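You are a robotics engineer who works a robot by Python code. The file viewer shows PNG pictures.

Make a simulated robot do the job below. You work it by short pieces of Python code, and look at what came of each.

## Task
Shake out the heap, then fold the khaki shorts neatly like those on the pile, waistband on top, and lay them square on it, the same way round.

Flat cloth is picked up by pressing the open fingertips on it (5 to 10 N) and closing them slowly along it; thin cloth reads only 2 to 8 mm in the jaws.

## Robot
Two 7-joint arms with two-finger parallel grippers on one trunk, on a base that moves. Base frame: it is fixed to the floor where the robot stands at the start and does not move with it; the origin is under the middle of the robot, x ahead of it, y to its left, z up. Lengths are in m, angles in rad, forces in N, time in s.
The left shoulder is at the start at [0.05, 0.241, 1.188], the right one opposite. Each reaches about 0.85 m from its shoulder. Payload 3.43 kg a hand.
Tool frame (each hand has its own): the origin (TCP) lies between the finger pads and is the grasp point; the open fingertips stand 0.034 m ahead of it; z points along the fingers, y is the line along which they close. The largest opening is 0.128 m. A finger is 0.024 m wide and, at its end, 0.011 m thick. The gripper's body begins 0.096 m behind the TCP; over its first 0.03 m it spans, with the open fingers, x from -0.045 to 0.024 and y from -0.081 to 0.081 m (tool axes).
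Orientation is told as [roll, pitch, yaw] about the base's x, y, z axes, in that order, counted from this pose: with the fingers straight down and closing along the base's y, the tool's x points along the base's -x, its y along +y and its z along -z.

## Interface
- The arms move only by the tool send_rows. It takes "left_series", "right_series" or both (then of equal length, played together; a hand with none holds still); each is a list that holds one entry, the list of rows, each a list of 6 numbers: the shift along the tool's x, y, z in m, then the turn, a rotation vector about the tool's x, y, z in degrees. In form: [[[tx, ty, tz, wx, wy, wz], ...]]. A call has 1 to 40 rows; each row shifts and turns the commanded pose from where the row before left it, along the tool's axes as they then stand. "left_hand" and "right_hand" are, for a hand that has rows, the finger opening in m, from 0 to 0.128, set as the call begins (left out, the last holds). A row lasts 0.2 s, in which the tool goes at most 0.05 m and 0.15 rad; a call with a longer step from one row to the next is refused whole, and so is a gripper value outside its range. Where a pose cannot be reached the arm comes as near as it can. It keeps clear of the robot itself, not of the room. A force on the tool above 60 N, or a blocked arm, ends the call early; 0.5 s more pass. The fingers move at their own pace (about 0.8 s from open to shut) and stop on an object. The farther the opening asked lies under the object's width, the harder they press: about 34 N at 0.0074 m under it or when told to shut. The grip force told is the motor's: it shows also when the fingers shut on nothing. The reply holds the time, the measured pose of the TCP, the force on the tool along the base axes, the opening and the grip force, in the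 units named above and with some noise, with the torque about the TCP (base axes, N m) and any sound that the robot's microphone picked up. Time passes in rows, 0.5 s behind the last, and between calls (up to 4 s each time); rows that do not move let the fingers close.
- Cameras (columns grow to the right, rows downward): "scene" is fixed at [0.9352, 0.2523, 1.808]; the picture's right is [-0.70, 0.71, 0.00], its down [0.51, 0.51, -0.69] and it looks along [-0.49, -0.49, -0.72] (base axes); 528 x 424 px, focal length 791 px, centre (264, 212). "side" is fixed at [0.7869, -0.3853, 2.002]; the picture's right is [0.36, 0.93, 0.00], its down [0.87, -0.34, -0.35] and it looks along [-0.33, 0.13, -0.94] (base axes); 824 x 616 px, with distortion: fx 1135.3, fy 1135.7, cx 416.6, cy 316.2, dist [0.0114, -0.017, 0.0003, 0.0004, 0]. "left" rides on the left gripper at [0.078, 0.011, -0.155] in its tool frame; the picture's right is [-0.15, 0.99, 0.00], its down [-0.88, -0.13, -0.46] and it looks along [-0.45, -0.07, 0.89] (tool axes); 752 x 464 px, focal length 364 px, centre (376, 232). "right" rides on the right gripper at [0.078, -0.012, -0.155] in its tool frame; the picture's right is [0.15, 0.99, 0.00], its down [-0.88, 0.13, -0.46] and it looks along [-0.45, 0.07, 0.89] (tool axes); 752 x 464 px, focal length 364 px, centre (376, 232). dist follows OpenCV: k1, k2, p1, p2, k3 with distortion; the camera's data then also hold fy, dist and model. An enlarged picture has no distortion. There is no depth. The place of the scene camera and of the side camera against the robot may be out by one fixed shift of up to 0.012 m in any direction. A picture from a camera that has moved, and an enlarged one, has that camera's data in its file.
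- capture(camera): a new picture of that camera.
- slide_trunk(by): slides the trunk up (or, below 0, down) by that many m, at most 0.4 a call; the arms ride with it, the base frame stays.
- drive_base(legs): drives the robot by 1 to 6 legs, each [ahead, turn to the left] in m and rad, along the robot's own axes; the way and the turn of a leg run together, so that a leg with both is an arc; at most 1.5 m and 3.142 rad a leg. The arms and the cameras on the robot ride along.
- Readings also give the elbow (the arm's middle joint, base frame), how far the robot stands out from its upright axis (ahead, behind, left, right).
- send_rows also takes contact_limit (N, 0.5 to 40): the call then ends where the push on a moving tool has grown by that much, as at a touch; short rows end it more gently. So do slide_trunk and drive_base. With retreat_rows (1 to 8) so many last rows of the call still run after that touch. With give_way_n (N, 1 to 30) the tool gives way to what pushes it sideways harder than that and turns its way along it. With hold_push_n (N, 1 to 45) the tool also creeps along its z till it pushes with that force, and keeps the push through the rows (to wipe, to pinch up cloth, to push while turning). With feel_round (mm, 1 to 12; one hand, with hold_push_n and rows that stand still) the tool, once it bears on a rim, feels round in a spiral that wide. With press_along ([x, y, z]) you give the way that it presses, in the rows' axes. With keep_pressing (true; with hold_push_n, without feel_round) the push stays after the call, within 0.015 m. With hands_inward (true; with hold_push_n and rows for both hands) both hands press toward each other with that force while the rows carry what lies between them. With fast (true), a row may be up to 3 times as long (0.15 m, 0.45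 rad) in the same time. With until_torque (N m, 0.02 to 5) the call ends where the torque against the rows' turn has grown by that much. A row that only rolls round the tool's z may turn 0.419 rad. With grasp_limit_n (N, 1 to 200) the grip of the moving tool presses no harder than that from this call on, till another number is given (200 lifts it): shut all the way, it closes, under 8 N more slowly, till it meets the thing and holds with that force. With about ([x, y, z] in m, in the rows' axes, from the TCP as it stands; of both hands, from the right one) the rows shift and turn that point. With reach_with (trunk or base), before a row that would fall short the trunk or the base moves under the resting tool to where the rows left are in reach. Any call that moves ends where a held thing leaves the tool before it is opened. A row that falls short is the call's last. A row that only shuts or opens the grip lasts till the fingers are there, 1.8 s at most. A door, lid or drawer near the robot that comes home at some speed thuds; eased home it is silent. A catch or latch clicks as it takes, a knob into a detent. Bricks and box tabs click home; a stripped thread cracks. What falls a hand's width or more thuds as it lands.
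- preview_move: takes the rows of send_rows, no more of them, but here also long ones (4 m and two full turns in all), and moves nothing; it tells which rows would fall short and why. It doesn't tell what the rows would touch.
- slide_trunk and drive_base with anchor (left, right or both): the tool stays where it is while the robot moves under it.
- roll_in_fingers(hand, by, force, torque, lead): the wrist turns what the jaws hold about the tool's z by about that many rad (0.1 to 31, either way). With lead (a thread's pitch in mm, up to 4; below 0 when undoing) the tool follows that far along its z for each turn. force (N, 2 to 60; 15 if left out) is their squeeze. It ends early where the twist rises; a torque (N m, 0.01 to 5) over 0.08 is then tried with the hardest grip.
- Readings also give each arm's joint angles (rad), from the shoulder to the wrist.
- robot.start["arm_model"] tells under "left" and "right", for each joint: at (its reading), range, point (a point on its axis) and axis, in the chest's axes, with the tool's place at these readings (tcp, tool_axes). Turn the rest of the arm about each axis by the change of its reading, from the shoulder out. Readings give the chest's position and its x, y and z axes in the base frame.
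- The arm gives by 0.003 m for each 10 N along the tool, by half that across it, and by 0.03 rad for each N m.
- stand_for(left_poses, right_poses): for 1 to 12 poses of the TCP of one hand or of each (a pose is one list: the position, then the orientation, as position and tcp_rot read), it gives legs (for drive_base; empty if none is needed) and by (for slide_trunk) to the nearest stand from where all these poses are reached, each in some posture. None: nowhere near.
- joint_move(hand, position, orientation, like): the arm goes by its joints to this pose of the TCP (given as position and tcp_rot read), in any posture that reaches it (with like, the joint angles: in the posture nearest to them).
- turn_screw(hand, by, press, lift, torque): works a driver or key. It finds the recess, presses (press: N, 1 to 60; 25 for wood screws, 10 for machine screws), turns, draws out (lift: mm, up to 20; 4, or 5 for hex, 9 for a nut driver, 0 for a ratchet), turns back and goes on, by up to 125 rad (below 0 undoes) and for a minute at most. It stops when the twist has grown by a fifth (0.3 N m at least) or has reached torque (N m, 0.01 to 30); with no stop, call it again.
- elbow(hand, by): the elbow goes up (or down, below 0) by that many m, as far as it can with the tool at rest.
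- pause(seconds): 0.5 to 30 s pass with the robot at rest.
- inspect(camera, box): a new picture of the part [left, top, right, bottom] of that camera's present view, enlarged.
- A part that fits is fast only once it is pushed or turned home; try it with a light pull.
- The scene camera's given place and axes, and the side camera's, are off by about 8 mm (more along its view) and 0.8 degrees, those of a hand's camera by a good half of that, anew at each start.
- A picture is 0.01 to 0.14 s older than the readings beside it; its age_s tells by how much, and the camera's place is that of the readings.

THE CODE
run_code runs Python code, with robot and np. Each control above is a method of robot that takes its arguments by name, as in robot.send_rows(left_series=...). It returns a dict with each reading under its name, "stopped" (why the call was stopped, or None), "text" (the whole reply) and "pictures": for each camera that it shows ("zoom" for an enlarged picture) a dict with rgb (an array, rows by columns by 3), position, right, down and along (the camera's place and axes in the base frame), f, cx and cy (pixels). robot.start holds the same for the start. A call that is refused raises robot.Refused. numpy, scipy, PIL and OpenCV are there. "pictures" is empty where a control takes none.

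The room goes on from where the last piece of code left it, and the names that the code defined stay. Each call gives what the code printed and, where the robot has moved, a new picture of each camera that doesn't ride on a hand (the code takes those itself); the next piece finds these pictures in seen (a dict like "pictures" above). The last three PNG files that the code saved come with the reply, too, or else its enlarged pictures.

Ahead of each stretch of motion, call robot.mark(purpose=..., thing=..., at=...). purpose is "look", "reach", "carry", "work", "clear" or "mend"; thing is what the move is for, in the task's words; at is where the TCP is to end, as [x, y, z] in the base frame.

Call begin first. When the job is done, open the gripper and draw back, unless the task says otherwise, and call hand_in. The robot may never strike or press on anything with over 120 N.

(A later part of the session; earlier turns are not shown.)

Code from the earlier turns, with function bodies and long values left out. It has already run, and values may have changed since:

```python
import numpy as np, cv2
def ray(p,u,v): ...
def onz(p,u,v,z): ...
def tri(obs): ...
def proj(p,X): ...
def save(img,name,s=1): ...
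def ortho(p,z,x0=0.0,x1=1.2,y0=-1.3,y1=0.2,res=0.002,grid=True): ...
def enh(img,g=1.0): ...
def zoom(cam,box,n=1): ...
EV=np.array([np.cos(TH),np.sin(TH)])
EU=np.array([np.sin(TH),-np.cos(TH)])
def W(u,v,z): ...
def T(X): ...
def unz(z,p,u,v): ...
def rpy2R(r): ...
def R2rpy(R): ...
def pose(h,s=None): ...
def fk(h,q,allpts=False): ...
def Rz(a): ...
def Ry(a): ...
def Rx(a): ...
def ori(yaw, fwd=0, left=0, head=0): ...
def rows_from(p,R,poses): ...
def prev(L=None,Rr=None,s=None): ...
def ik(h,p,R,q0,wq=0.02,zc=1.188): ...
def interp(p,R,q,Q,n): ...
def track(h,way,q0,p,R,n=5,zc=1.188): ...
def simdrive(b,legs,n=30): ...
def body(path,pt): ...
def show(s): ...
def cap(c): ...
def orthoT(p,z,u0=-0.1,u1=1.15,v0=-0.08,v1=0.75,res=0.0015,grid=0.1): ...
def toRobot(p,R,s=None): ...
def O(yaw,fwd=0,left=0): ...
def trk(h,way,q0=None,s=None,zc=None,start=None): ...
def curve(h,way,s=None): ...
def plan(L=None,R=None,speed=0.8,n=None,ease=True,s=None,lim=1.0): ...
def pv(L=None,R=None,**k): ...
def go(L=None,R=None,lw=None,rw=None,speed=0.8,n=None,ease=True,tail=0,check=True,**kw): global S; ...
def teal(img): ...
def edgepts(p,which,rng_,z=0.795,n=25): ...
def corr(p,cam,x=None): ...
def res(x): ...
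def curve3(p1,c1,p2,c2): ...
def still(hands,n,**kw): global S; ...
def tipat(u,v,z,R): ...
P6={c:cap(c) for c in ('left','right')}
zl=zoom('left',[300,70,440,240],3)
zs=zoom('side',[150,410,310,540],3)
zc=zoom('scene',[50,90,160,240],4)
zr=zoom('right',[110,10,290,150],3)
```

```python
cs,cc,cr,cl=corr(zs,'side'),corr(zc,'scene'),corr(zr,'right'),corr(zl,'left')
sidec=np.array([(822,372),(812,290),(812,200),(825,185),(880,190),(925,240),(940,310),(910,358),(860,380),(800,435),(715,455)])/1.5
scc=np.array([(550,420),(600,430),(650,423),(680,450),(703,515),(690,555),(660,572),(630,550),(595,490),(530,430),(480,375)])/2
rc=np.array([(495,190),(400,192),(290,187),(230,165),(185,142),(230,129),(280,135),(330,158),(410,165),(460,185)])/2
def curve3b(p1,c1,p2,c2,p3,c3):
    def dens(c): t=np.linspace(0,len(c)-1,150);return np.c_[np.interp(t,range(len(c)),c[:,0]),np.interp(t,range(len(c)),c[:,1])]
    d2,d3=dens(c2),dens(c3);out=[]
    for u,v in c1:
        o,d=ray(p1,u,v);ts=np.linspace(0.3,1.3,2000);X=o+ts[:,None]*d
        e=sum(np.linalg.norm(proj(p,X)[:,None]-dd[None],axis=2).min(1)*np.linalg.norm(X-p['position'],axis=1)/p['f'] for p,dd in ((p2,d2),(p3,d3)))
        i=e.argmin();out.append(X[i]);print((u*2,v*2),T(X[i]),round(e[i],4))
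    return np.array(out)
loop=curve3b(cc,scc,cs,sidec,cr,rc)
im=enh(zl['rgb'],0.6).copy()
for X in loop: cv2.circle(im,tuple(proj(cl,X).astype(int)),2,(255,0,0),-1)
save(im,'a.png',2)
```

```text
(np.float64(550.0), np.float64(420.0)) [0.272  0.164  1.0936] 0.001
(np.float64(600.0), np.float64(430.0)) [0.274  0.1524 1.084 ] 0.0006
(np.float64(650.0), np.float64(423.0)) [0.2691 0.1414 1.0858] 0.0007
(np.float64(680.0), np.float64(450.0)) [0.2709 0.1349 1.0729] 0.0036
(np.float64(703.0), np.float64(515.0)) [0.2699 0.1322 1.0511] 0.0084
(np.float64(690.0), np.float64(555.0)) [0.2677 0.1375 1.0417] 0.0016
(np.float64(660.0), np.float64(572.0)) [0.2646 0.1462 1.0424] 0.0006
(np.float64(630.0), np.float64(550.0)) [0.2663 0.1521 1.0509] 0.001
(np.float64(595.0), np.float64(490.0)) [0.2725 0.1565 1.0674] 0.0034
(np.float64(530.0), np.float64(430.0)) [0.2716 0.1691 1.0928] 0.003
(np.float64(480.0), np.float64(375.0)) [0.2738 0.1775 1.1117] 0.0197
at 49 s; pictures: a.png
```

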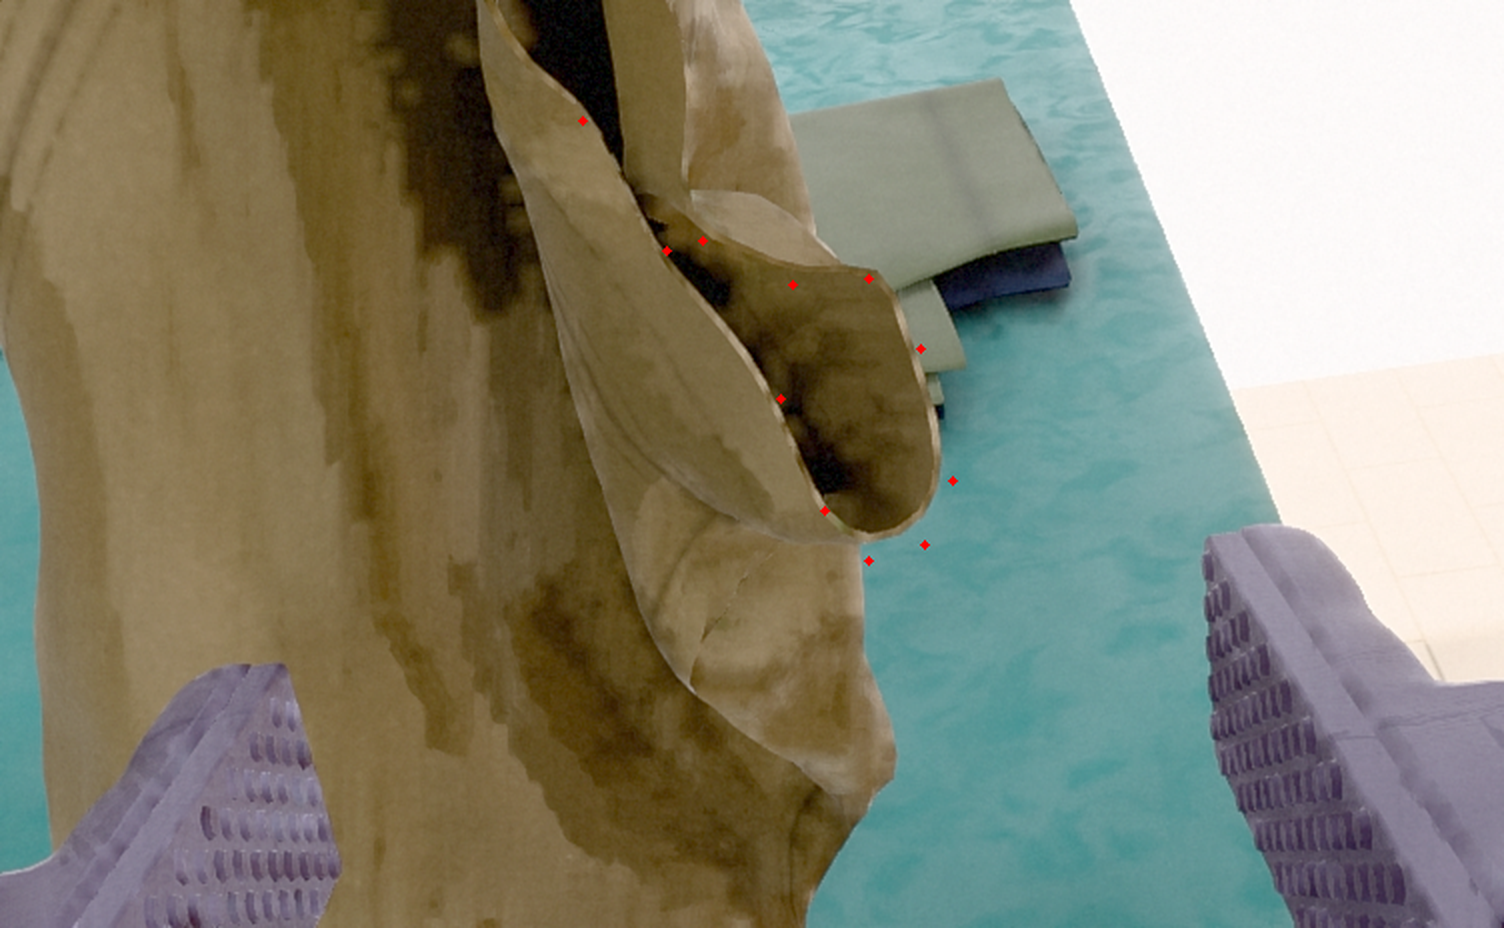

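```python
Xs,e=tri([(cc,535/2,555/2),(cl,680/2,478/2)]);print('seam base',T(Xs),e)
Xa,e=tri([(cc,660/2,572/2),(cl,862/2,535/2),(cs,925/1.5,335/1.5)]);print('apex',T(Xa),e)
Xb,e=tri([(cc,703/2,515/2),(cl,940/2,445/2),(cr,185/2,142/2)]);print('outer',T(Xb),e)
print('thick line front');curve3(cl,np.array([(600,400),(640,450),(690,485),(740,520)])/2,cs,np.array([(420,535),(470,570),(510,620),(600,630),(680,615),(730,575)])/1.5)
print('thick line back');curve3(cr,np.array([(345,405),(400,395),(450,390),(515,405)])/2,cs,np.array([(420,535),(470,570),(510,620),(600,630),(680,615),(730,575)])/1.5)
def D(u,v,z): return np.r_[u*EU+v*EV,z]
def frame(zdir,xdir):
    z=zdir/np.linalg.norm(zdir);x=xdir-z*(xdir@z);x/=np.linalg.norm(x);return np.array([x,np.cross(z,x),z]).T
def drawpads(p,img,tip,R,w,col=(255,0,0)):
    img=np.ascontiguousarray(img)
    for sy in (-1,1):
        q=[tip+R@np.array([sx*0.012,sy*w/2,dz]) for sx,dz in ((-1,-0.06),(-1,0),(1,0),(1,-0.06))]
        cv2.polylines(img,[proj(p,np.array(q)).astype(np.int32)],False,col,1)
    return img
d=D(0.80,0.50,-0.33);Rg=frame(d,D(0,0.25,1.0));d=Rg[:,2]
tipG=Xa+0.034*d+0.012*Rg[:,0]-0.0*Rg[:,1]
print(T(tipG),R2rpy(Rg))
for nm,p,g,s_ in (('a.png',cs,0.7,1.3),('b.png',cc,0.7,1.8),('c.png',cr,0.9,1.6)):
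    save(drawpads(p,drawpads(p,enh(p['rgb'],g),tipG,Rg,0.06),tipG,Rg,0.0,(0,0,255)),nm,s_)
trk('left',[(tipG-0.10*d,Rg),(tipG-0.034*d,Rg)])
```

```text
seam base [0.2681 0.1738 1.0582] [np.float64(0.0009927403664410032), np.float64(0.0009927403664408724)]
apex [0.2655 0.1476 1.0441] [np.float64(0.0022920416048886672), np.float64(0.002065148635226717), np.float64(0.0020300467497085485)]
outer [0.2681 0.1343 1.0564] [np.float64(0.0028515259732290253), np.float64(0.0019790128155691396), np.float64(0.002065741927361903)]
thick line front
[0.2903 0.1855 1.062 ] 0.0 173
[0.3105 0.1834 1.0412] 0.0 101
[0.321  0.177  1.0271] 0.0 64
[0.3274 0.1696 1.0145] 0.0 34
thick line back
[0.2997 0.1636 0.9764] 0.0001 199
[0.2974 0.1689 0.9972] 0.0 194
[0.2961 0.1737 1.014 ] 0.0 185
[0.2978 0.1802 1.0299] 0.0 158
[0.2947 0.1688 1.044 ] [0.5404 1.1755 2.3658]
left [0.3194 0.0645 1.077 ] q [ 1.6   1.35 -1.81  2.49 -1.8   0.2   0.32] err 0.050 0.13 elb [0.14 0.54 1.19] wr [0.28 0.28 1.14]
left [0.3525 0.0117 1.0552] q [ 1.43  1.03 -1.71  2.49 -2.83  0.46  1.32] err 0.027 0.05 elb [0.22 0.5  1.16] wr [0.27 0.2  1.13]
at 49 s; pictures: a.png, b.png, c.png
```

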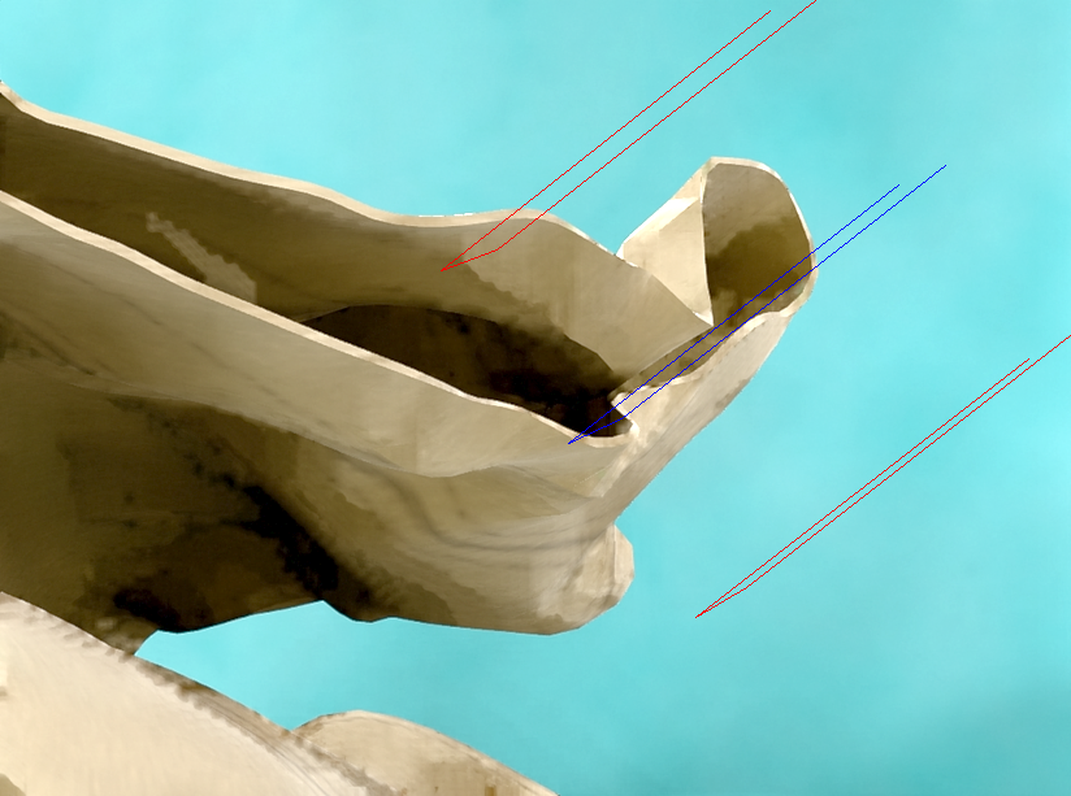

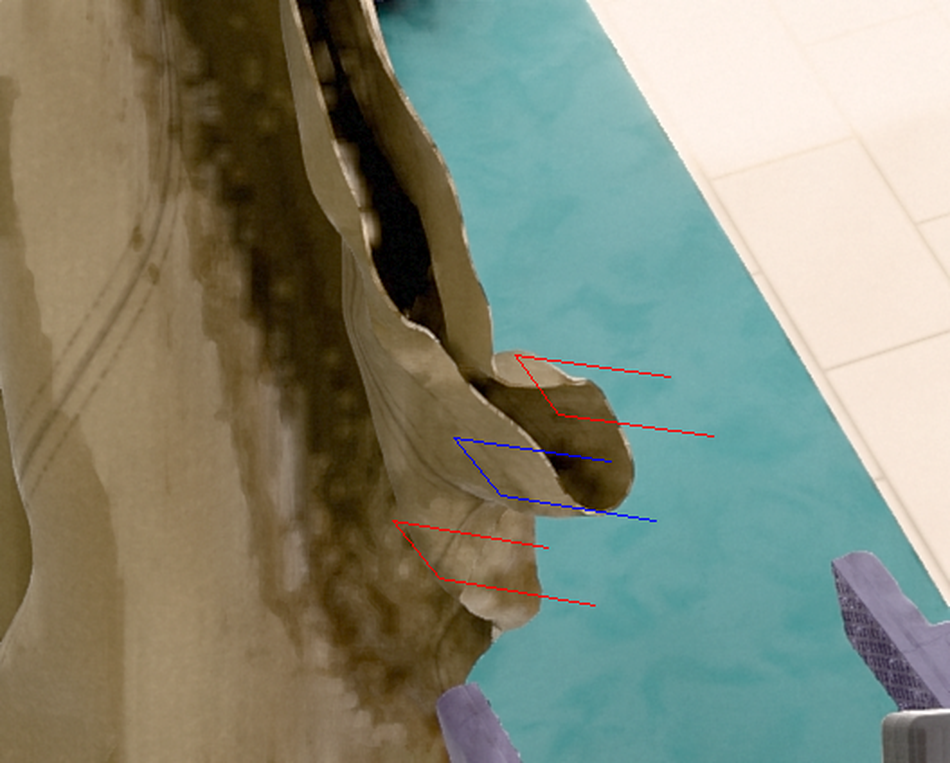

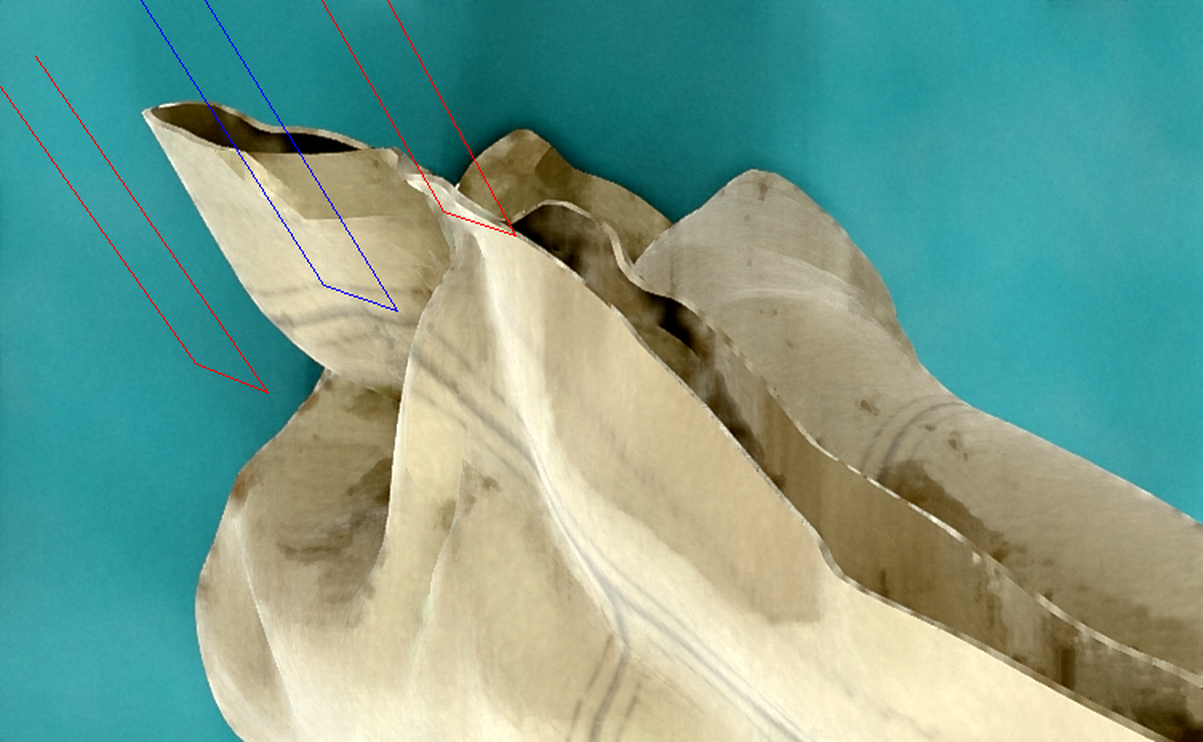

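```python
tipG=W(0.294,0.166,1.046)
for dv in (0.2,0.3):
    d=D(0.9,dv,-0.36);Rg=frame(d,D(0,0.22,1.0));d=Rg[:,2]
    Lw=[(tipG-0.095*d,Rg),(tipG-0.034*d,Rg)]
    trk('left',Lw);pv(L=Lw)
```

```text
left [0.3474 0.0716 1.0806] q [ 1.44  1.35 -1.52  2.42 -0.99  0.44 -0.49] err 0.000 0.00 elb [0.14 0.54 1.18] wr [0.3  0.29 1.17]
left [0.3598 0.0161 1.0584] q [ 1.52  1.11 -1.7   2.37 -1.45  0.28 -0.06] err 0.000 0.00 elb [0.21 0.51 1.18] wr [0.31 0.23 1.14]
rows 5
every row is in reach
left [0.3385 0.0694 1.0797] q [ 1.45  1.38 -1.56  2.49 -1.26  0.35 -0.22] err 0.006 0.02 elb [0.13 0.54 1.18] wr [0.28 0.28 1.16]
left [0.3566 0.0153 1.0581] q [ 1.35  1.12 -1.54  2.46 -2.02  0.34  0.49] err 0.000 0.00 elb [0.2  0.51 1.15] wr [0.29 0.22 1.14]
rows 6
left hand would fall short: row 4 (row 4: joint 4 at its end (1 is at the shoulder); short by 0.004 m and 0.017 rad; another posture of the arm reaches the last pose; with reach_with the robot looks for a place from which the rows are in reach)
at 49 s; pictures: scene, side
```

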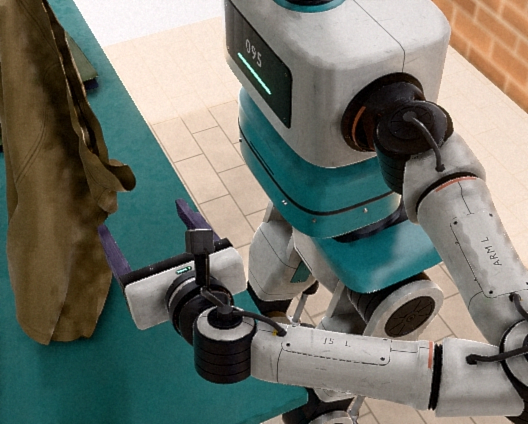

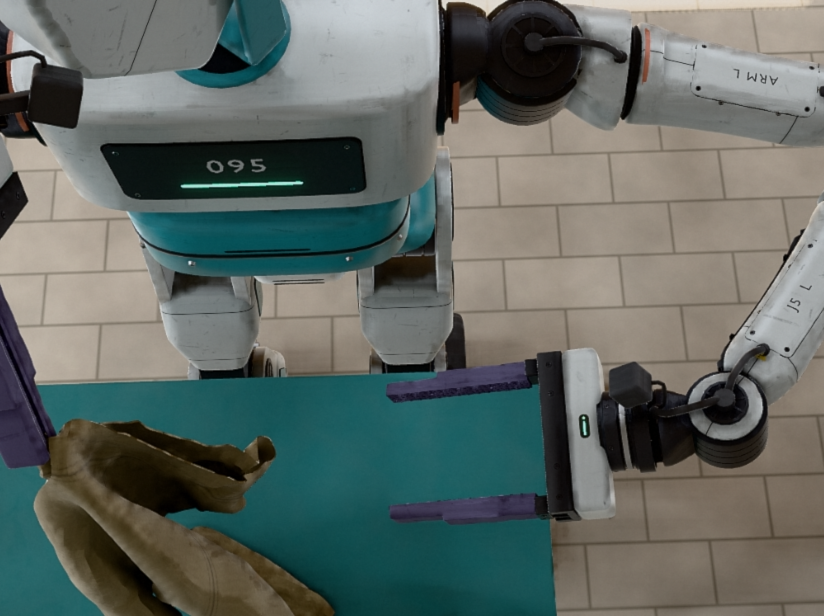

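```python
d=D(0.9,0.22,-0.36);Rg=frame(d,D(0,0.22,1.0));d=Rg[:,2]
robot.mark(purpose='reach',thing='waistband corner of the khaki shorts',at=(tipG-0.034*d).tolist())
go(L=[(tipG-0.095*d,Rg),(tipG-0.034*d,Rg)],lw=0.07,n=8)
zl=zoom('left',[250,80,500,290],1);zs=zoom('side',[170,390,370,540],1);zc=zoom('scene',[70,120,190,240],1)
save(enh(zl['rgb'],0.6),'a.png',1.6);save(enh(zs['rgb'],0.7),'b.png',1.2);save(enh(zc['rgb'],0.7),'c.png',1.6)
```

```text
stopped None t 50.8 base [0.183, -0.323, -0.342] [ 0.2775 -0.1999] chest [0.1819, -0.3236, 1.1884]
left T [0.2642 0.1582 1.0574] rot [ 28.4  65.1 115. ] F [-1.3, -0.2, 1.4] w 0.0703 g 0.0 q [1.536, 1.108, -1.717, 2.395, -1.597, 0.272, 0.094]
right T [0.3713 0.1993 1.3893] rot [  38.2    8.4 -106.8] F [-1.3, -0.9, -0.5] w 0.003 g 34.9 q [2.485, 0.515, -1.346, 1.613, -1.269, 1.766, -0.342]
at 51 s; pictures: scene, side, a.png, b.png, c.png
```

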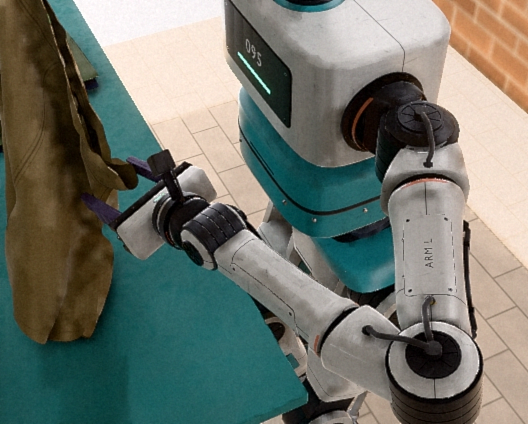

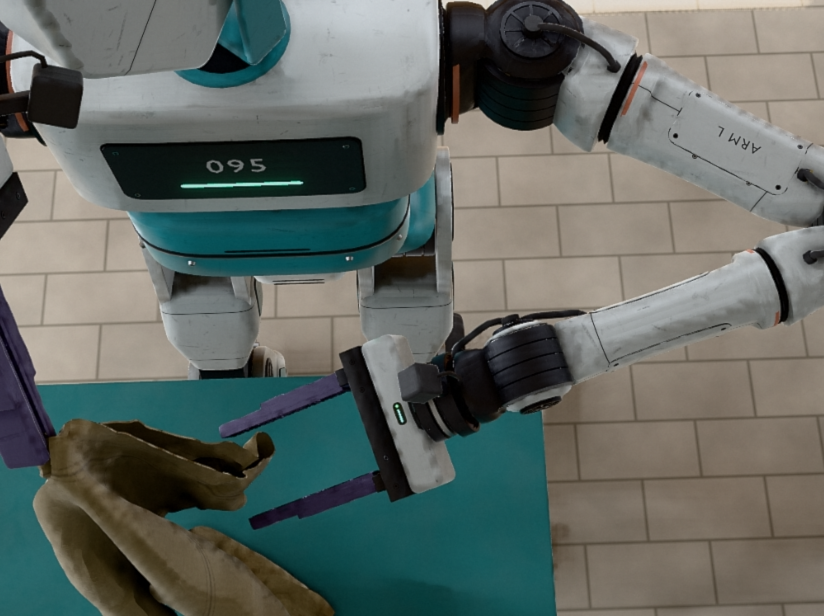

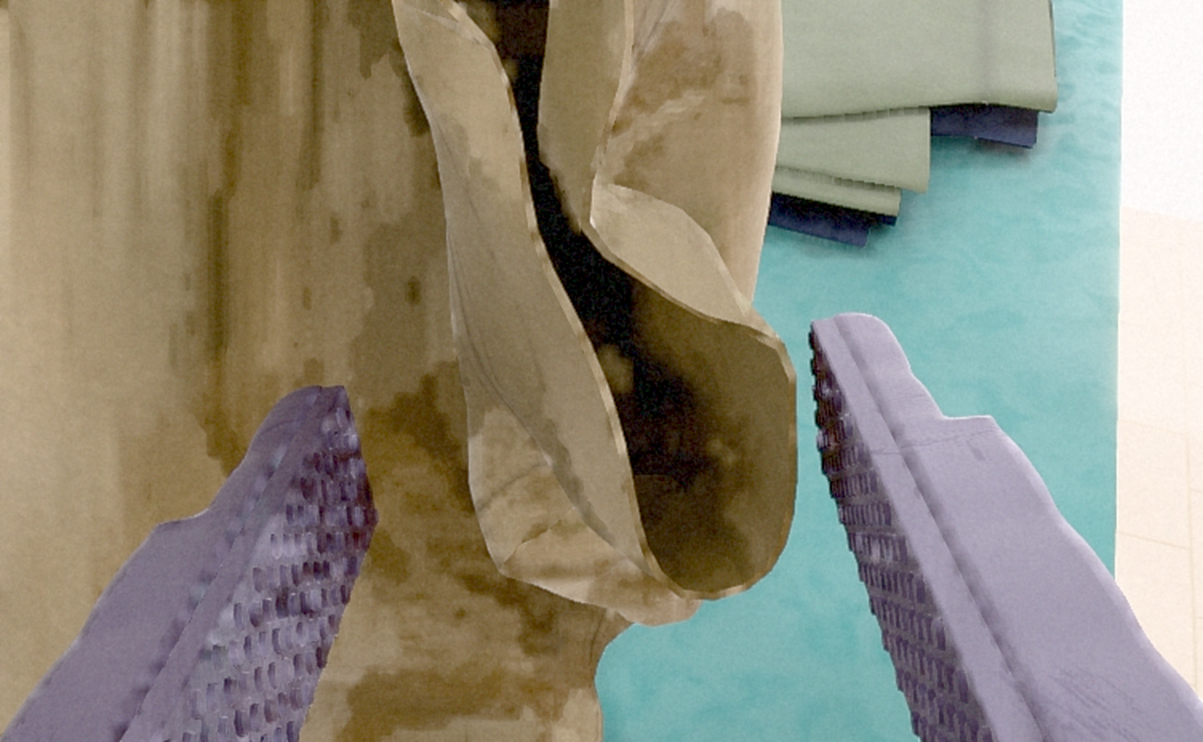

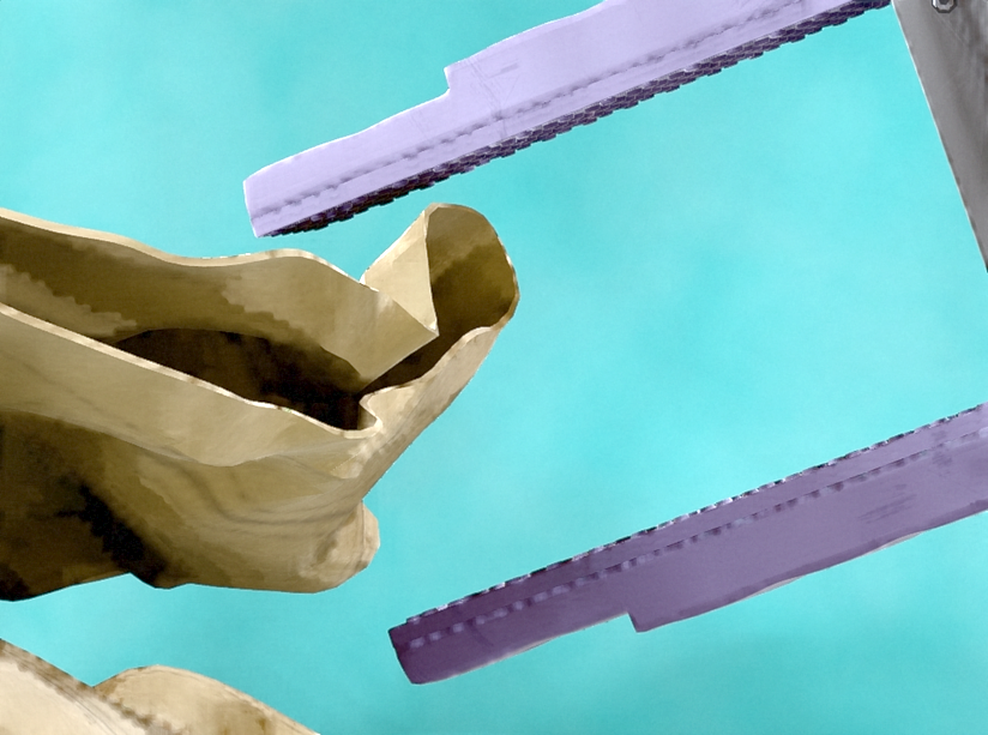

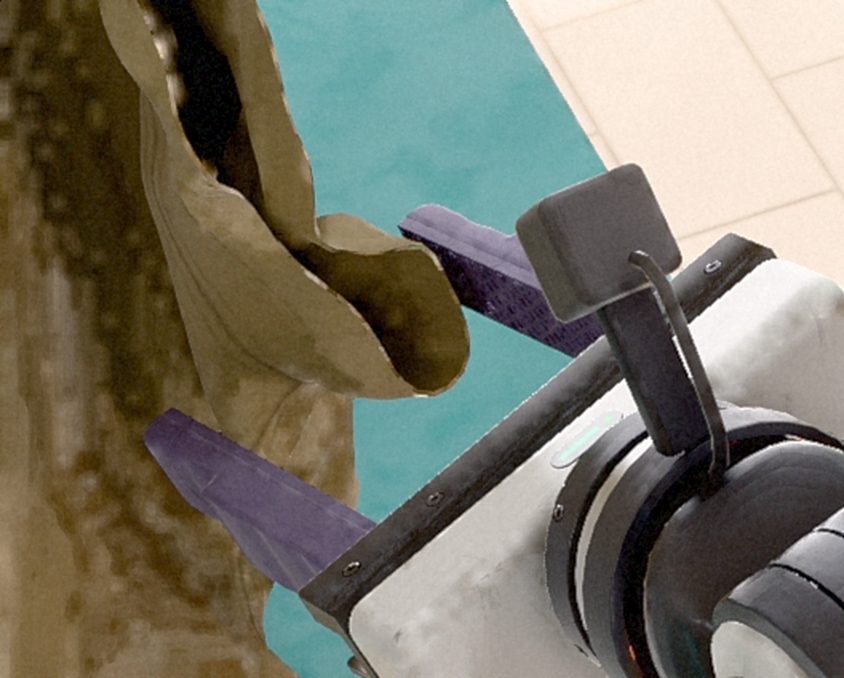

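```python
still(['left'],6,left_hand=0.0)
zl=zoom('left',[250,80,500,290],1);zs=zoom('side',[170,390,370,540],1);zc=zoom('scene',[70,120,190,240],1)
save(enh(zl['rgb'],0.6),'a.png',1.6);save(enh(zs['rgb'],0.7),'b.png',1.2);save(enh(zc['rgb'],0.7),'c.png',1.6)
```

```text
stopped None t 53.0 base [0.183, -0.323, -0.342] [ 0.2775 -0.1999] chest [0.1819, -0.3235, 1.1884]
left T [0.2639 0.1578 1.0571] rot [ 28.6  65.  115.2] F [0.5, -0.1, 1.3] w 0.0034 g 34.1 q [1.534, 1.11, -1.716, 2.395, -1.595, 0.274, 0.093]
right T [0.3714 0.1994 1.3894] rot [  38.2    8.4 -106.8] F [-1.3, -0.9, -0.3] w 0.003 g 33.5 q [2.485, 0.515, -1.346, 1.613, -1.269, 1.766, -0.342]
at 53 s; pictures: scene, side, a.png, b.png, c.png
```

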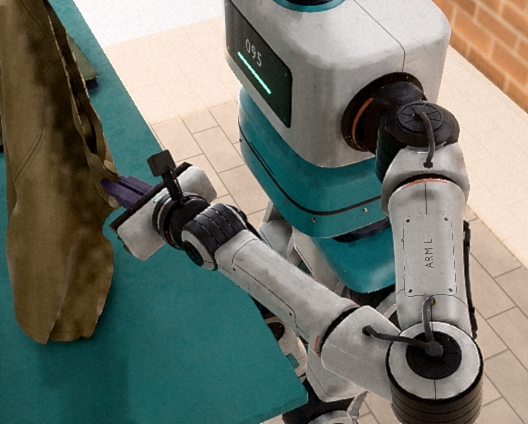

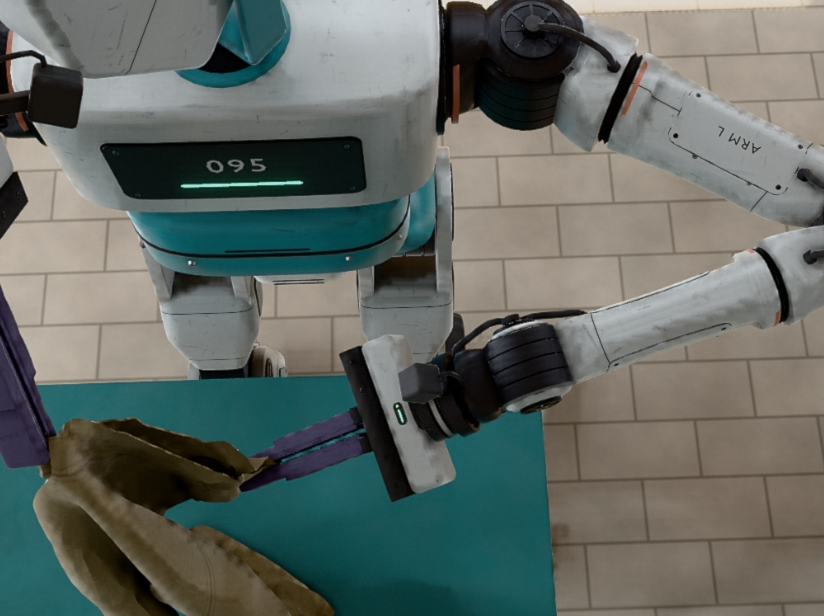

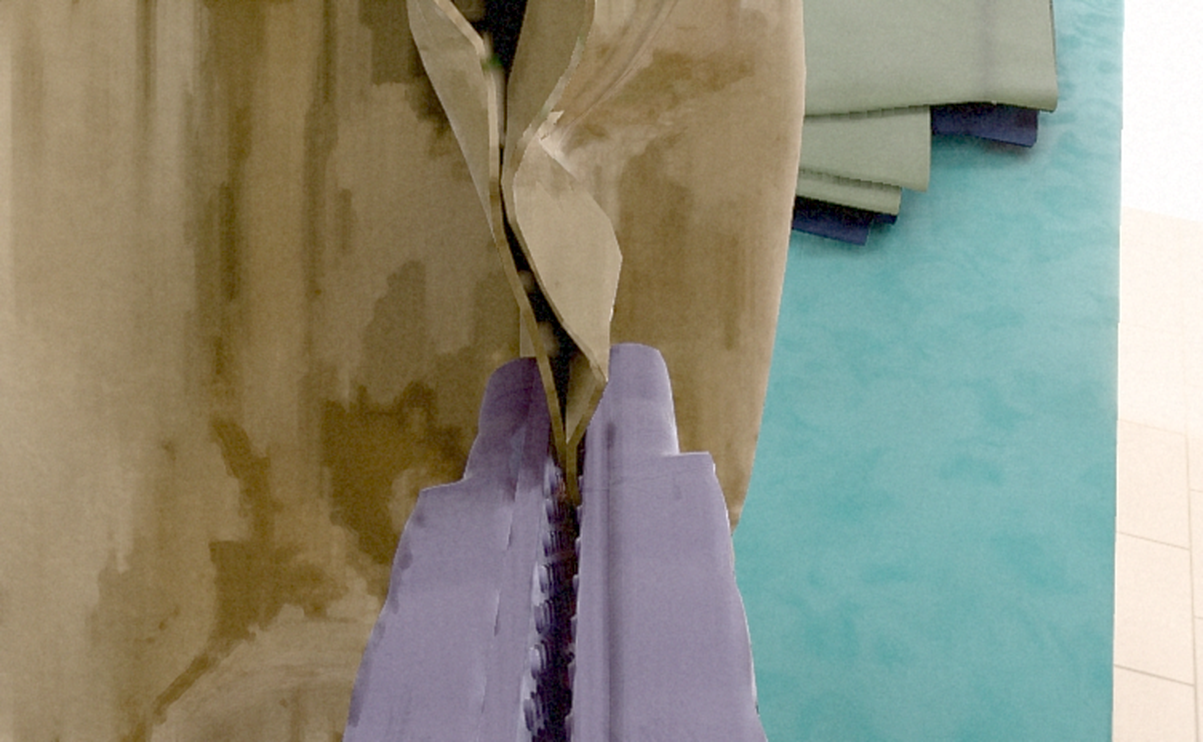

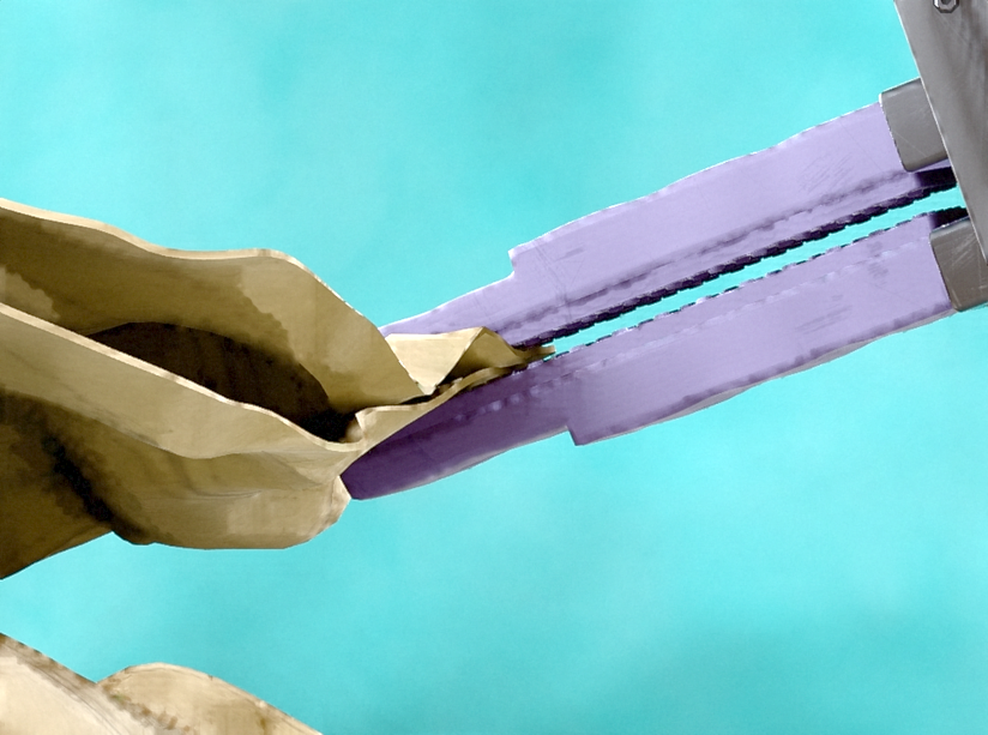

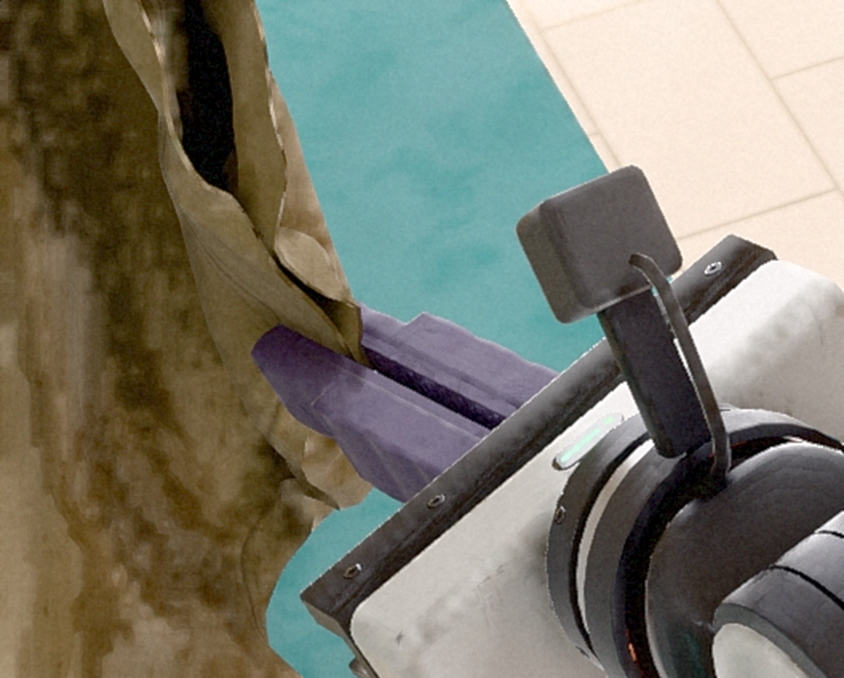

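```python
Lw=[(W(0.20,0.165,1.12),O(95,15,-55)),(W(0.135,0.18,1.24),O(90,28,-28)),(W(0.11,0.20,1.38),O(90,38,0))]
Rw=[(W(0.39,0.20,1.39),O(-90,38,10)),(W(0.425,0.20,1.385),O(-90,38,6)),(W(0.44,0.20,1.38),O(-90,38,0))]
def tip(p,R): return p+R[:,2]*0.034
print([np.linalg.norm(tip(*l)-tip(*r)).round(3) for l,r in zip(Lw,Rw)])
robot.mark(purpose='work',thing='shake out the heap (khaki shorts)',at=Lw[-1][0].tolist())
if go(L=Lw,R=Rw,speed=0.7):
    P7={c:cap(c) for c in ('left','right')}
    save(P7['left']['rgb'],'l.png',1.5);save(P7['right']['rgb'],'r.png',1.5)
```

```text
[np.float64(0.311), np.float64(0.31), np.float64(0.33)]
stopped None t 56.7 base [0.183, -0.323, -0.342] [ 0.2775 -0.1999] chest [0.1818, -0.3236, 1.188]
left T [0.1081 0.1997 1.379 ] rot [-38.2   0.2  70.3] F [-2.1, -0.4, 0.4] w 0.0034 g 34.1 q [2.566, 0.668, -1.464, 1.696, -1.265, 1.838, -0.485]
right T [0.44   0.1991 1.3801] rot [  38.1    0.1 -109.7] F [-1.1, -0.6, 1.6] w 0.003 g 33.6 q [2.559, 0.632, -1.454, 1.677, -1.269, 1.84, -0.466]
at 58 s; pictures: scene, side, l.png, r.png
```

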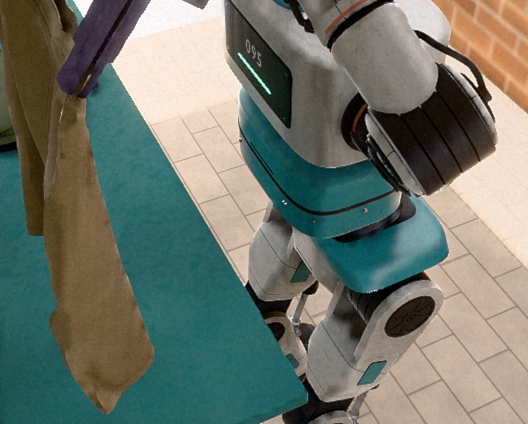

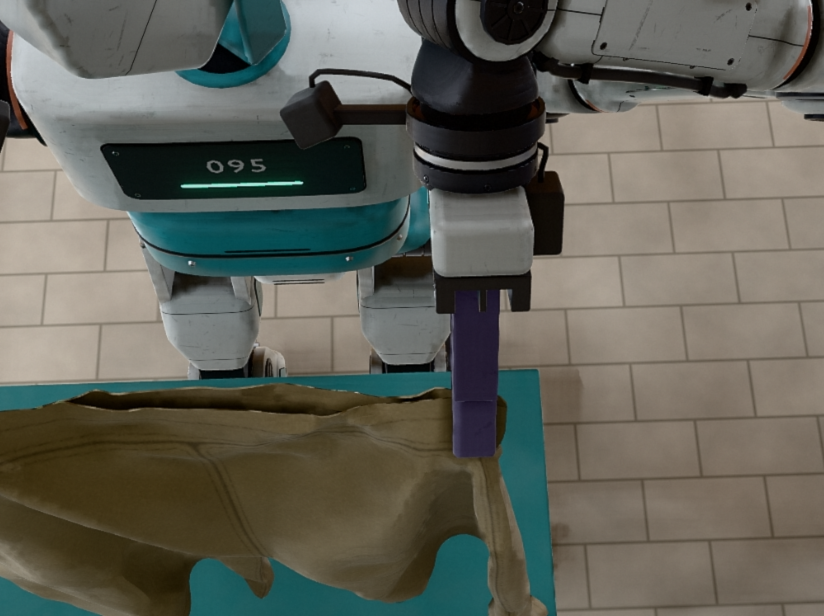

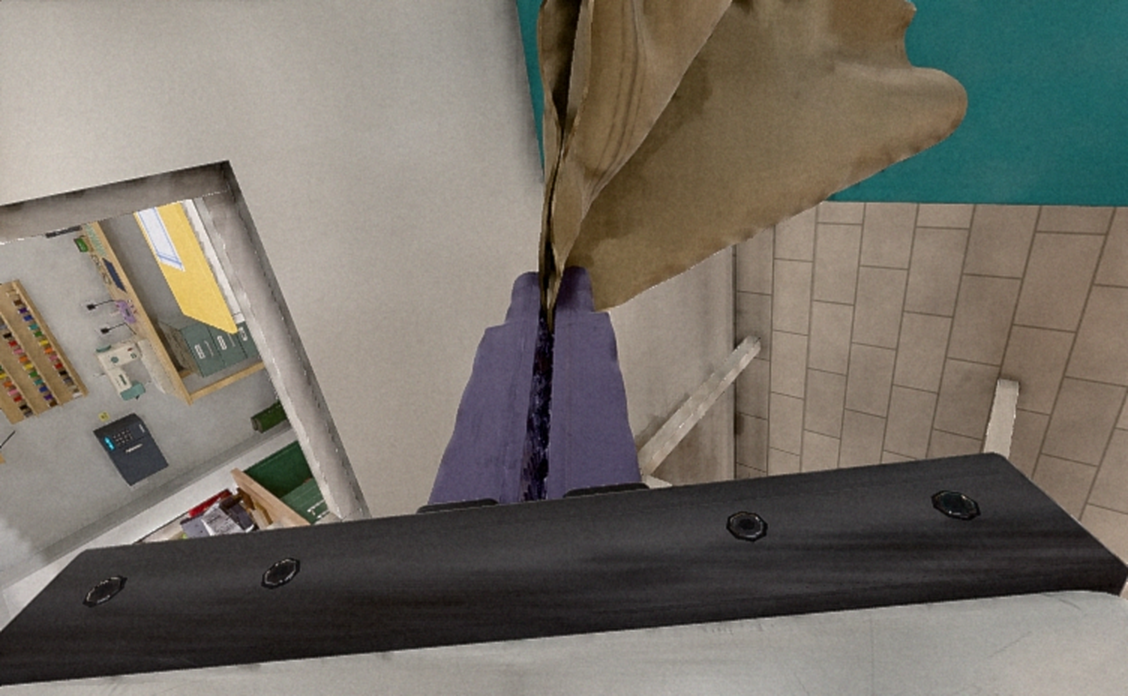

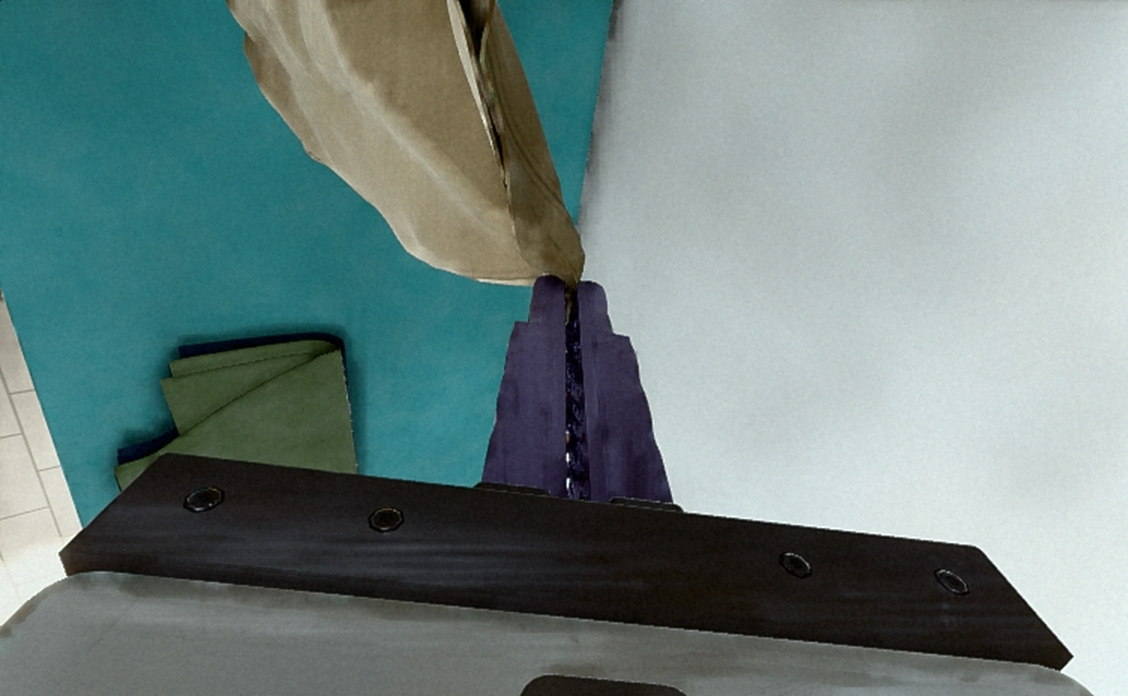

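```python
zc=zoom('scene',[0,0,260,424],2);zs=zoom('side',[0,360,600,616],1);zl=zoom('left',[340,0,680,220],1)
save(enh(zc['rgb'],0.7),'a.png',2.2);save(enh(zs['rgb'],0.7),'b.png',1.7);save(enh(zl['rgb'],0.7),'c.png',1.6)
```

```text
at 63 s; pictures: a.png, b.png, c.png
```

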